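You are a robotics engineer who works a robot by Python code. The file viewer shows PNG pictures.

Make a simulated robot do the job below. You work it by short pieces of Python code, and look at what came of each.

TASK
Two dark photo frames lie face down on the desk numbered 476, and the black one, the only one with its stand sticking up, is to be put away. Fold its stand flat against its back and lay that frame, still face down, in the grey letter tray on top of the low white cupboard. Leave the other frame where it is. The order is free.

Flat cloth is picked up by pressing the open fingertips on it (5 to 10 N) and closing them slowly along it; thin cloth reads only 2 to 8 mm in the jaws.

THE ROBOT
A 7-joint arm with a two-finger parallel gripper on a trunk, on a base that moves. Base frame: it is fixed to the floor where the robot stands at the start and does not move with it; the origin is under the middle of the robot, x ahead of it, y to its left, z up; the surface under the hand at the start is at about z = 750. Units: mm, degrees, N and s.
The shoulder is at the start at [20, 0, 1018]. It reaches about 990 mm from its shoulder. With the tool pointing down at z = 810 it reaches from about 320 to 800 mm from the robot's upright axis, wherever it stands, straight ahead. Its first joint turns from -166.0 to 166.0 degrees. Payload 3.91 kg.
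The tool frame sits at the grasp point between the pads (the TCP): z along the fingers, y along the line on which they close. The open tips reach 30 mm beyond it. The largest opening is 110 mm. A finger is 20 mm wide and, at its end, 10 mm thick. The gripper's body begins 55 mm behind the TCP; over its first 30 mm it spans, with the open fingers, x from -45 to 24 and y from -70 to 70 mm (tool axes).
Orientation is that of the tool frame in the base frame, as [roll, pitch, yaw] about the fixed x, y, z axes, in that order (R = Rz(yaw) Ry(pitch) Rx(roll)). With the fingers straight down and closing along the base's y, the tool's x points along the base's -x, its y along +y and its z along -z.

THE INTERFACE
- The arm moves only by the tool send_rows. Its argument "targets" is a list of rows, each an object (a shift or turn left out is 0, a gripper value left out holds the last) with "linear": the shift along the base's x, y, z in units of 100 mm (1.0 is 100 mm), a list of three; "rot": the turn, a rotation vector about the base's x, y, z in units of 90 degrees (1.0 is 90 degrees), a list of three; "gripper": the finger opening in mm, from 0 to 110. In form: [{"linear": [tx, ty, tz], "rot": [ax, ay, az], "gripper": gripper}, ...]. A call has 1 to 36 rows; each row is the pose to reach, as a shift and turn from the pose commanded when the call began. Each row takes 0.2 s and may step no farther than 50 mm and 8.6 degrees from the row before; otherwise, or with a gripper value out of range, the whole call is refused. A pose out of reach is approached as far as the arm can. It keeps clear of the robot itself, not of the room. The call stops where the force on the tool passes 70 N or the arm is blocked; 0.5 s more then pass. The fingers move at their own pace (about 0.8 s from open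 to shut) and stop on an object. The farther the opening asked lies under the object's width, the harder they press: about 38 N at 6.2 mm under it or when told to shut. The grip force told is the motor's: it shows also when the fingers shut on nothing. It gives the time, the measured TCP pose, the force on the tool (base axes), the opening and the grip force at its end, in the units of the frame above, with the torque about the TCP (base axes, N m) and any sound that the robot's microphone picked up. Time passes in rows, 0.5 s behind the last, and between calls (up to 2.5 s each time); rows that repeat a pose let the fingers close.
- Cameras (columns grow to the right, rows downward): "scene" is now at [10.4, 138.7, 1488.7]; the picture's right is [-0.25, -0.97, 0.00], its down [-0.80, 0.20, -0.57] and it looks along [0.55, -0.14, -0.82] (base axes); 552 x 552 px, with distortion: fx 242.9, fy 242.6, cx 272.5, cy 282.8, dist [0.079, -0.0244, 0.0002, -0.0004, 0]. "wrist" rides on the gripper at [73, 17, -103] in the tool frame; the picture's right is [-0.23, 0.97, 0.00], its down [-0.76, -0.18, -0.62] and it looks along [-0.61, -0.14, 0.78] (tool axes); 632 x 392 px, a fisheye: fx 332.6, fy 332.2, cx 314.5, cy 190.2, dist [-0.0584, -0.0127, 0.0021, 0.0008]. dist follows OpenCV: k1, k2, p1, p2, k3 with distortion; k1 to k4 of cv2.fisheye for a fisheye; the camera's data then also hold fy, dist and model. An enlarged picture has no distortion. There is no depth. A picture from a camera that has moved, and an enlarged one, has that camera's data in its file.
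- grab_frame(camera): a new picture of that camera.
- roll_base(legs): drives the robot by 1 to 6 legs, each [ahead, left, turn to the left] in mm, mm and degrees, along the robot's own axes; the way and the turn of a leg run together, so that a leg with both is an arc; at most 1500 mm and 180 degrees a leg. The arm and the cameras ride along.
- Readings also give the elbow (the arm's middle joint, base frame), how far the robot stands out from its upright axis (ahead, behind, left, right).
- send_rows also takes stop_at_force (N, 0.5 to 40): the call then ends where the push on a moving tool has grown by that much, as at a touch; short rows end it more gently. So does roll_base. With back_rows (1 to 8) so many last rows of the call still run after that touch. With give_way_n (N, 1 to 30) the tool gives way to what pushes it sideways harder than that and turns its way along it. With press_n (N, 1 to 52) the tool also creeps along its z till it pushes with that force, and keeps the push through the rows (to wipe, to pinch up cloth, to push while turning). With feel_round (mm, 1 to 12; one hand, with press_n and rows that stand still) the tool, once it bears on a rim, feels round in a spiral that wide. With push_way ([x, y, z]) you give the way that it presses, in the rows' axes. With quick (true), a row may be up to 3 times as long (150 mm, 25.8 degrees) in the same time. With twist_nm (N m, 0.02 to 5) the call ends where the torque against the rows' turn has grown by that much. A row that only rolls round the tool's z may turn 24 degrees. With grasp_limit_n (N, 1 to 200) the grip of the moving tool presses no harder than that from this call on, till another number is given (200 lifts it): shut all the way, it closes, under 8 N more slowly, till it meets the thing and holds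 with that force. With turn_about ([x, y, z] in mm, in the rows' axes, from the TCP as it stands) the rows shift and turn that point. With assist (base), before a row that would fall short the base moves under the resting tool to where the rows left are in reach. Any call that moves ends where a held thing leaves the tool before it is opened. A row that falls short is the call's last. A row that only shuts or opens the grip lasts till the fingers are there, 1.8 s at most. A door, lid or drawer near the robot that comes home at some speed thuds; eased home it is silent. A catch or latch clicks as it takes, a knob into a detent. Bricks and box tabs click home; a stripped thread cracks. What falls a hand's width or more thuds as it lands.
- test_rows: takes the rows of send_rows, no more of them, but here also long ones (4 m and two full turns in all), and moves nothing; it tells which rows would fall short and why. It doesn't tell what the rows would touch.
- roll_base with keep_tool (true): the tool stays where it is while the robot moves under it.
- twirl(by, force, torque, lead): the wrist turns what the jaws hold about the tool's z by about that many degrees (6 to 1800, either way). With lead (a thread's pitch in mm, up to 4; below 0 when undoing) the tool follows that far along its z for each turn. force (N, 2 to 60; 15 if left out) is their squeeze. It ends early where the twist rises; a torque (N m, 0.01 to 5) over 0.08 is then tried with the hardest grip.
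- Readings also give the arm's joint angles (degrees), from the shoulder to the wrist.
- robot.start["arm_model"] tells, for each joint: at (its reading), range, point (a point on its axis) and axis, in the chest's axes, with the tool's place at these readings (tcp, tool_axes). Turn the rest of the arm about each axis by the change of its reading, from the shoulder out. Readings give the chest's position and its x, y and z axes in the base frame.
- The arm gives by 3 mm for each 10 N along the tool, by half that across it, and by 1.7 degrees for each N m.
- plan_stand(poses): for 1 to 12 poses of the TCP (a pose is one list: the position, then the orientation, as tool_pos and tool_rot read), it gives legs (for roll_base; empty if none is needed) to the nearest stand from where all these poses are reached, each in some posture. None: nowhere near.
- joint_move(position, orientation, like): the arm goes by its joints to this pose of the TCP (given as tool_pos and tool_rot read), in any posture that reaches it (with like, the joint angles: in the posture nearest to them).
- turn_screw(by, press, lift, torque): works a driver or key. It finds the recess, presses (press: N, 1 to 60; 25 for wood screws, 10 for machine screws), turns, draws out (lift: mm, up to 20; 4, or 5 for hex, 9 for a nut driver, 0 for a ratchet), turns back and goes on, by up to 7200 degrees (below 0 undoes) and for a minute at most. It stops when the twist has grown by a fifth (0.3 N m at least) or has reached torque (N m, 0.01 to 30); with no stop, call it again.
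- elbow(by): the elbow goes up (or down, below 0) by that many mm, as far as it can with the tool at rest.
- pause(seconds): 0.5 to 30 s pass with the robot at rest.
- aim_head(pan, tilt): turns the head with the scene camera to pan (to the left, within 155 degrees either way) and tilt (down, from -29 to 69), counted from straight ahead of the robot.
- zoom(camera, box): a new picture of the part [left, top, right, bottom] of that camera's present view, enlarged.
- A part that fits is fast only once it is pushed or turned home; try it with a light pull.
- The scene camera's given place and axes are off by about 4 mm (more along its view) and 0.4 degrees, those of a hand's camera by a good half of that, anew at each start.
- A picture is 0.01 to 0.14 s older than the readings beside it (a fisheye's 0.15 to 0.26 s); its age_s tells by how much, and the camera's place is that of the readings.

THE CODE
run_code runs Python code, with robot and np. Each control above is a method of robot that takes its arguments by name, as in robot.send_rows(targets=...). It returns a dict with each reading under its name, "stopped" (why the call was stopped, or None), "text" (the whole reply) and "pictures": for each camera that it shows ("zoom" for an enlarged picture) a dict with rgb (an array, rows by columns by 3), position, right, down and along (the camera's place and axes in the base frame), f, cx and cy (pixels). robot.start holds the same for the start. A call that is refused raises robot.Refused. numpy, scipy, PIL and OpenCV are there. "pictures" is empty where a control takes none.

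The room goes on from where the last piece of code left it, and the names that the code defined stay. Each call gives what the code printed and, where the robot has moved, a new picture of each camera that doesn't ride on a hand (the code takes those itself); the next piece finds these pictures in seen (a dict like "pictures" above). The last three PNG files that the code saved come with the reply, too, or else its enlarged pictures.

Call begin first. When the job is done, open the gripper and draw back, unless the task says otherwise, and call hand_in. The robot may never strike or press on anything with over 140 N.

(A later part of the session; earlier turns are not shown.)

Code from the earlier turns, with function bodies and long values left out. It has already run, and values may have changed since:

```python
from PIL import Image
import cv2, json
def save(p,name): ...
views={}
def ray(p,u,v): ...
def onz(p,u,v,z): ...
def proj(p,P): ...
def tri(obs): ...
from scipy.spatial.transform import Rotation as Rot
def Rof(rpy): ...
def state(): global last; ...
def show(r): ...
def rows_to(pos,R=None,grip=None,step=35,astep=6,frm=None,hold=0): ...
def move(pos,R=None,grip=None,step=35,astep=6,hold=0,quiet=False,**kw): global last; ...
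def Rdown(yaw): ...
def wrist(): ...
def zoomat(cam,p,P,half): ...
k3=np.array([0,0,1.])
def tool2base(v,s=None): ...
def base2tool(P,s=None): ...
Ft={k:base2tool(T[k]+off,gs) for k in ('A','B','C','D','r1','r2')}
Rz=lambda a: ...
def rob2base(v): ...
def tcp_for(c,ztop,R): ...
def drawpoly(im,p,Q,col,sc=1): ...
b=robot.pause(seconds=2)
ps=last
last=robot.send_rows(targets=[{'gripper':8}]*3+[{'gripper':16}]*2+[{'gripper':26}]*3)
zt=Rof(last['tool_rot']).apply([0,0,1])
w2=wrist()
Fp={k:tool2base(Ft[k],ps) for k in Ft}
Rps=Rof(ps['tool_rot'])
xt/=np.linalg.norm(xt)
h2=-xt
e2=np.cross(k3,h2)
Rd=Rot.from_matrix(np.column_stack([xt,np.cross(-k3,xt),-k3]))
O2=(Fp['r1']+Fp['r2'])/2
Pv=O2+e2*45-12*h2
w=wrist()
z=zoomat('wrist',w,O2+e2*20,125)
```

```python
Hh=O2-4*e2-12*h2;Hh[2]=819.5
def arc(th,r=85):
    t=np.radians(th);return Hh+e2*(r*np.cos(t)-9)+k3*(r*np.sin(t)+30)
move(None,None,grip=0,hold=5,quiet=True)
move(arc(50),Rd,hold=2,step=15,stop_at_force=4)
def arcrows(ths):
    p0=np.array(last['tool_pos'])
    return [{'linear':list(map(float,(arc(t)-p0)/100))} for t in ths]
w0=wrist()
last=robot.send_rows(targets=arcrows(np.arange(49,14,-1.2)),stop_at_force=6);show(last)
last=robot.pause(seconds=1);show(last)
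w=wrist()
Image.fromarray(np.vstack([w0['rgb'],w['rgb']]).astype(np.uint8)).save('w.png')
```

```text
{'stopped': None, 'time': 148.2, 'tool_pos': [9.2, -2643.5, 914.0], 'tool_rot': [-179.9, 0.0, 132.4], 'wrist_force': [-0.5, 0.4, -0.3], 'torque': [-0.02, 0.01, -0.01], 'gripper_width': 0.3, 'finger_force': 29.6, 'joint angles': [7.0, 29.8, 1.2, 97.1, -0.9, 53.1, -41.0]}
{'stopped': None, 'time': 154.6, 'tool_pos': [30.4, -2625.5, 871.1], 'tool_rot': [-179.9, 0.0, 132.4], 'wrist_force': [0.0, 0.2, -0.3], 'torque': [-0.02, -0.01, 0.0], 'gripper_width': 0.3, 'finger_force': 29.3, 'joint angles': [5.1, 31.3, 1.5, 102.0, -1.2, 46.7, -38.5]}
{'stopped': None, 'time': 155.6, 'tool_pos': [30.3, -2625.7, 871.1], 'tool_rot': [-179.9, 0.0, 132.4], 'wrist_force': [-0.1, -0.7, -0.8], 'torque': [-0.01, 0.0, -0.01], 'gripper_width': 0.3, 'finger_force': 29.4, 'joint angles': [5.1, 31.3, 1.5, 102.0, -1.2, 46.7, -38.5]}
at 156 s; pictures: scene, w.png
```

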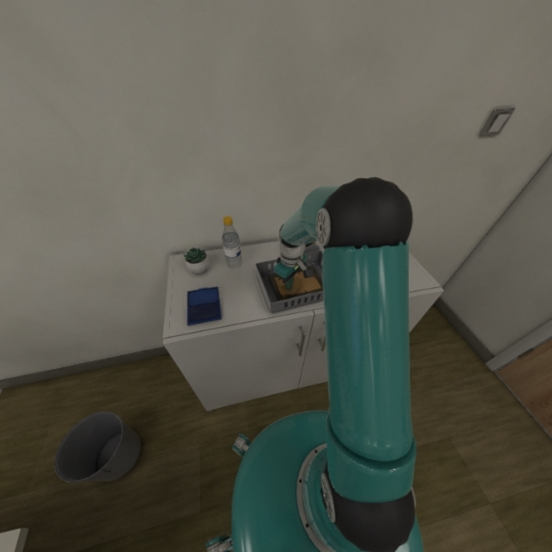

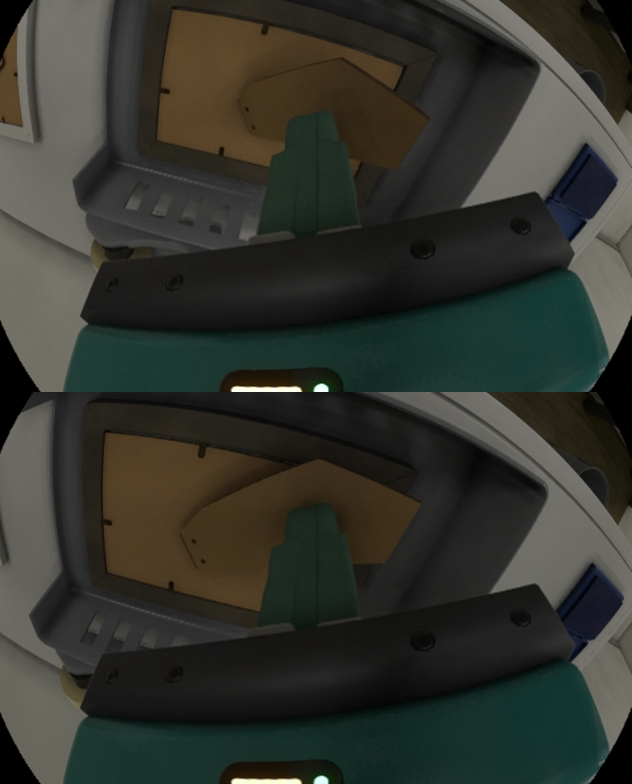

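```python
last=robot.send_rows(targets=arcrows(list(np.arange(14,5,-1.0))+list(np.arange(5,-5,-0.4))),stop_at_force=5);show(last)
last=robot.pause(seconds=1);show(last)
w=wrist();views['w16']=w;save(w,'w.png')
```

```text
{'stopped': "stopped in row 26: the force on the tool changed by as much as was asked; the commanded pose now lies on the row's line, as far along as the tool got", 'time': 161.3, 'tool_pos': [31.5, -2624.1, 849.0], 'tool_rot': [-179.9, 0.0, 132.4], 'wrist_force': [0.8, -0.8, 1.1], 'torque': [-0.02, 0.0, -0.02], 'gripper_width': 0.3, 'finger_force': 29.3, 'joint angles': [5.0, 33.2, 1.5, 102.7, -1.3, 44.2, -38.3]}
  !! heard: thud
{'stopped': None, 'time': 162.3, 'tool_pos': [31.5, -2624.1, 849.0], 'tool_rot': [-179.9, 0.0, 132.4], 'wrist_force': [0.8, -0.4, 0.0], 'torque': [-0.01, 0.01, -0.01], 'gripper_width': 0.3, 'finger_force': 29.6, 'joint angles': [5.0, 33.2, 1.5, 102.7, -1.3, 44.1, -38.3]}
at 162 s; pictures: scene, w.png
```

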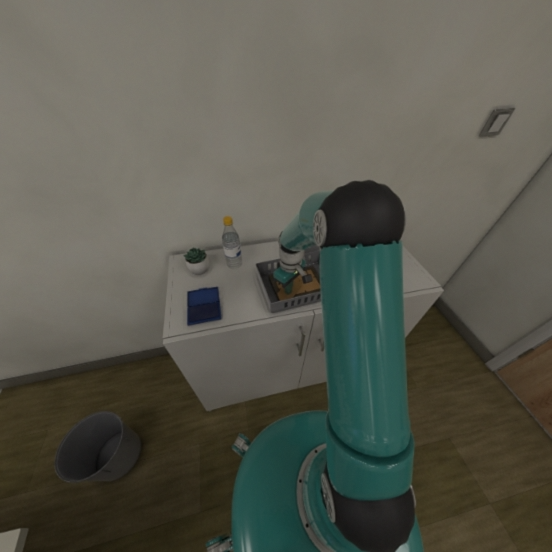

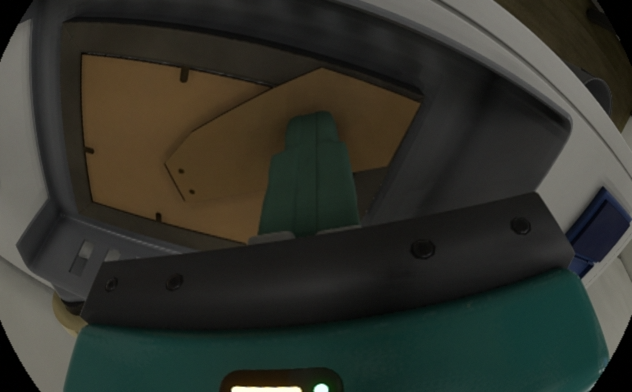

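```python
move(np.array(last['tool_pos'])+[0,0,60],None,step=10,quiet=True)
move(Pv,Rd,grip=110,step=20,hold=3)
last=robot.pause(seconds=3);show(last)
w=wrist();views['w17']=w;save(w,'w.png')
z=zoomat('wrist',w,O2+e2*20,125);views['w17z']=z;save(z,'z.png')
p=robot.grab_frame(camera='scene')['pictures']['scene'];views['c5']=p
z=zoomat('scene',p,[0,-2677,820],45);save(z,'z2.png');views['c5z']=z
```

```text
{'stopped': None, 'time': 165.8, 'tool_pos': [12.1, -2642.4, 1010.2], 'tool_rot': [179.8, -0.2, 132.0], 'wrist_force': [-0.9, -0.3, 0.1], 'torque': [0.01, 0.01, -0.01], 'gripper_width': 109.9, 'finger_force': 0.1, 'joint angles': [7.1, 23.5, 1.5, 91.8, -0.7, 65.0, -40.4]}
{'stopped': None, 'time': 168.8, 'tool_pos': [12.2, -2642.3, 1010.2], 'tool_rot': [179.8, -0.2, 132.0], 'wrist_force': [-0.1, 0.2, -0.3], 'torque': [0.01, -0.02, 0.02], 'gripper_width': 109.9, 'finger_force': 0.1, 'joint angles': [7.1, 23.5, 1.5, 91.9, -0.7, 65.0, -40.4]}
at 169 s; pictures: scene, w.png, z.png, z2.png
```

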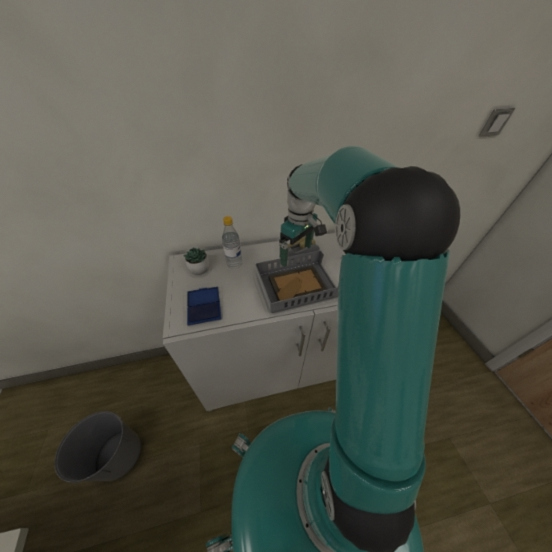

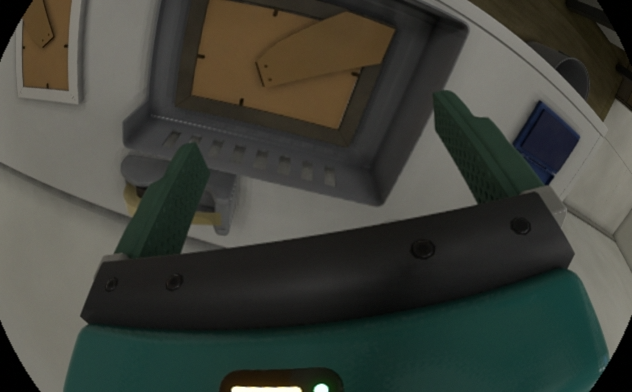

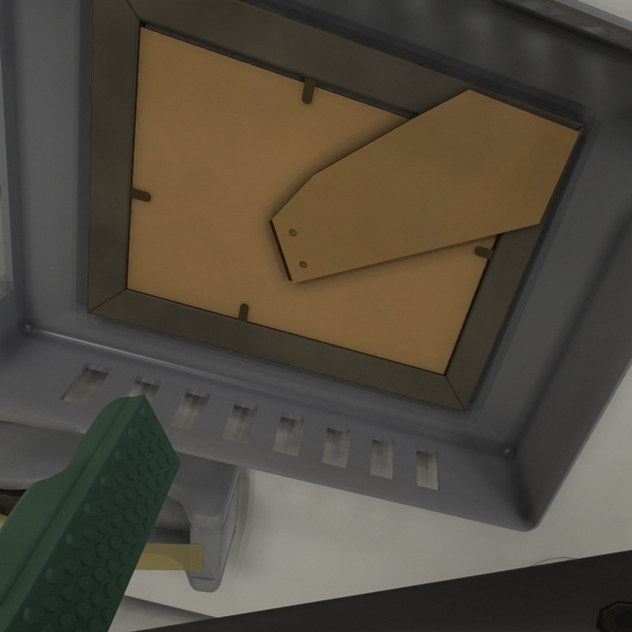

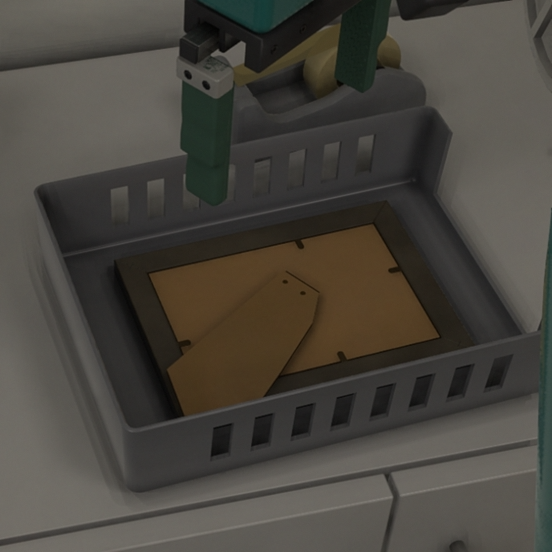

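```python
Pq=O2-e2*40+h2*(-10);Pq[2]=960
move(Pq,Rz(-35)*Rd,step=20,hold=3)
state()
w=wrist()
z=zoomat('wrist',w,O2+e2*85-12*h2,70);save(z,'z.png');views['w18z']=z
move(np.array(last['tool_pos'])+[0,0,90],None,step=25,quiet=True)
move(rob2base([420,-100,1070]),None,step=25,hold=2)
x,y,hd=last['robot x, y, heading']
last=robot.aim_head(pan=float(np.clip(np.degrees(np.arctan2(0-y,590-x))-hd,-155,155)),tilt=22)
p=robot.grab_frame(camera='scene')['pictures']['scene']
z=zoomat('scene',p,[590,-10,760],30);save(z,'z2.png')
print([proj(z,q)[0] for q in ([674,61,765],[686,-76,765],[503,-85,765],[491,50,765])])
```

```text
{'stopped': None, 'time': 170.7, 'tool_pos': [-50.6, -2701.3, 960.8], 'tool_rot': [179.9, 0.1, 97.2], 'wrist_force': [0.4, 0.2, 0.2], 'torque': [-0.01, 0.01, -0.04], 'gripper_width': 109.9, 'finger_force': 0.0, 'joint angles': [7.8, 35.0, -5.9, 81.3, 3.9, 63.8, -14.6]}
{'stopped': None, 'time': 174.9, 'tool_pos': [-47.2, -2486.4, 1070.5], 'tool_rot': [179.9, 0.1, 97.2], 'wrist_force': [-0.5, 0.4, 0.1], 'torque': [0.02, -0.02, 0.01], 'gripper_width': 109.9, 'finger_force': 0.1, 'joint angles': [7.0, -1.6, -6.8, 115.1, -0.1, 66.4, -14.1]}
[array([348.88, 241.71]), array([400.13, 291.53]), array([203.69, 320.08]), array([162.33, 267.95])]
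at 178 s; pictures: scene, z.png, z2.png
```

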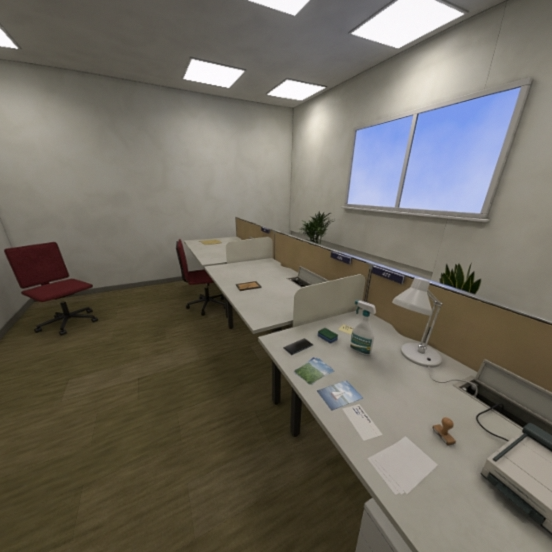

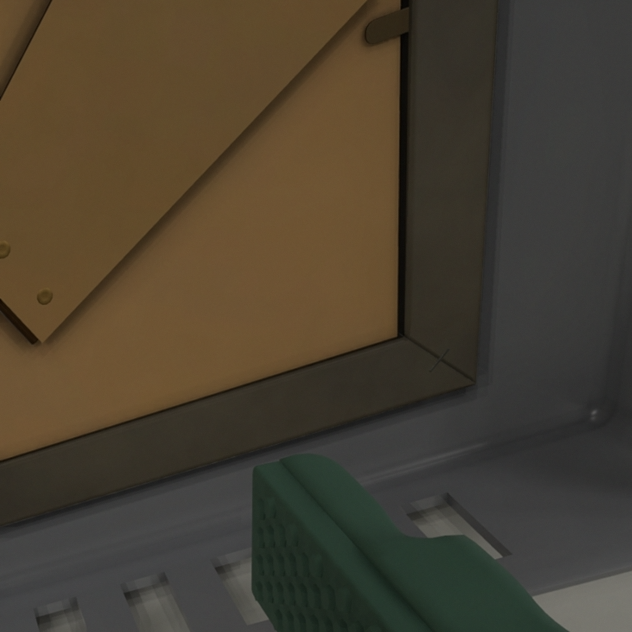

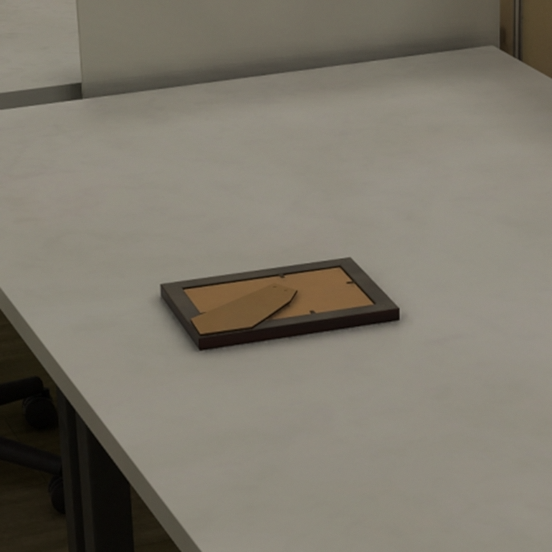

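```python
a,b=views['w17z'],views['c5z']
for nm,u1,u2 in [('stand foot corner',(540,224),(167,369)),('rivet1',(303,264),(285,282)),('rivet2',(292,233),(303,293)),('frame A',(465,410),(116,260)),('frame B',(87,313),(386,201)),('iA',(445,375),(148,272))]:
    print(nm,tri([(a,*u1),(b,*u2)]))
last=robot.aim_head(pan=-12,tilt=48)
p=robot.grab_frame(camera='scene')['pictures']['scene']
z=zoomat('scene',p,[0,-2677,820],50);save(z,'z2.png')
w=wrist()
z=zoomat('wrist',w,O2+e2*30,90);save(z,'z.png')
show(last)
```

```text
stand foot corner (array([   74.46, -2620.78,   811.16]), [0.1, 0.1])
rivet1 (array([   -8.23, -2688.79,   805.91]), [0.9, 0.9])
rivet2 (array([  -18.08, -2678.38,   806.05]), [1.0, 1.0])
frame A (array([   97.57, -2717.56,   806.7 ]), [0.3, 0.3])
frame B (array([  -91.39, -2767.33,   794.35]), [1.9, 1.9])
iA (array([   77.92, -2705.5 ,   806.07]), [0.0, 0.0])
{'stopped': None, 'time': 180.7, 'tool_pos': [-47.1, -2486.3, 1070.6], 'tool_rot': [179.9, 0.1, 97.2], 'wrist_force': [-0.3, -0.5, 0.5], 'torque': [0.0, 0.01, -0.01], 'gripper_width': 109.9, 'finger_force': 0.0, 'joint angles': [7.0, -1.6, -6.8, 115.1, -0.1, 66.4, -14.1]}
at 181 s; pictures: scene, z2.png, z.png
```

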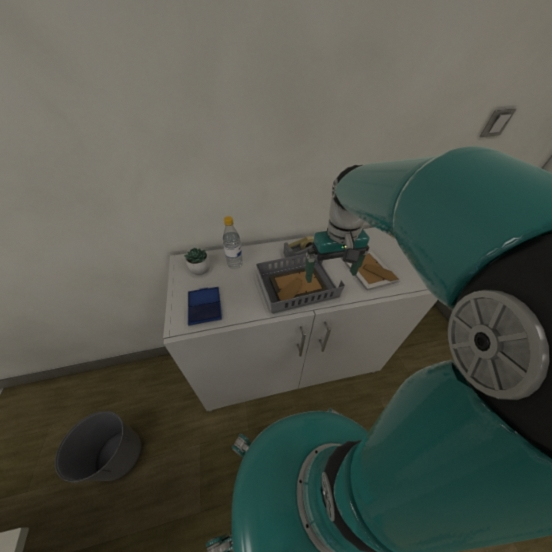

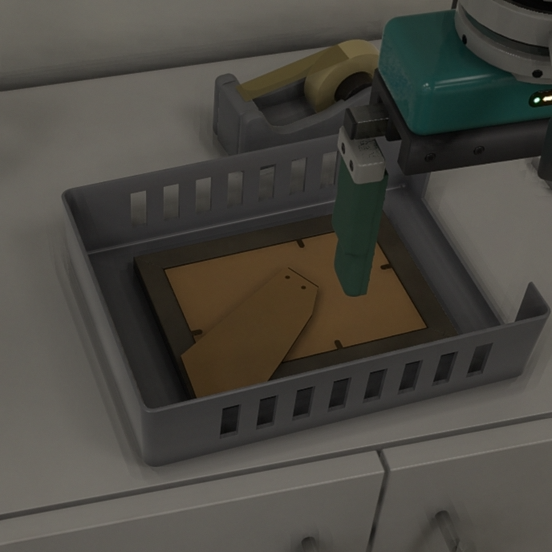

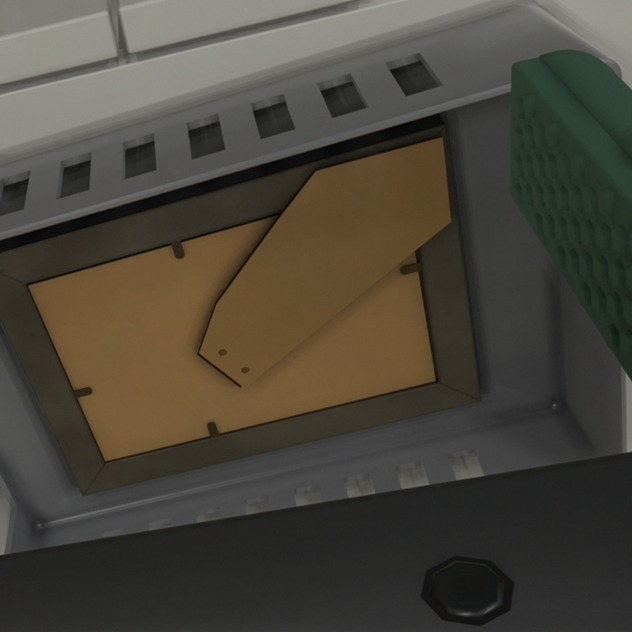

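Request:
hand_in()

```text
Handed in.
```

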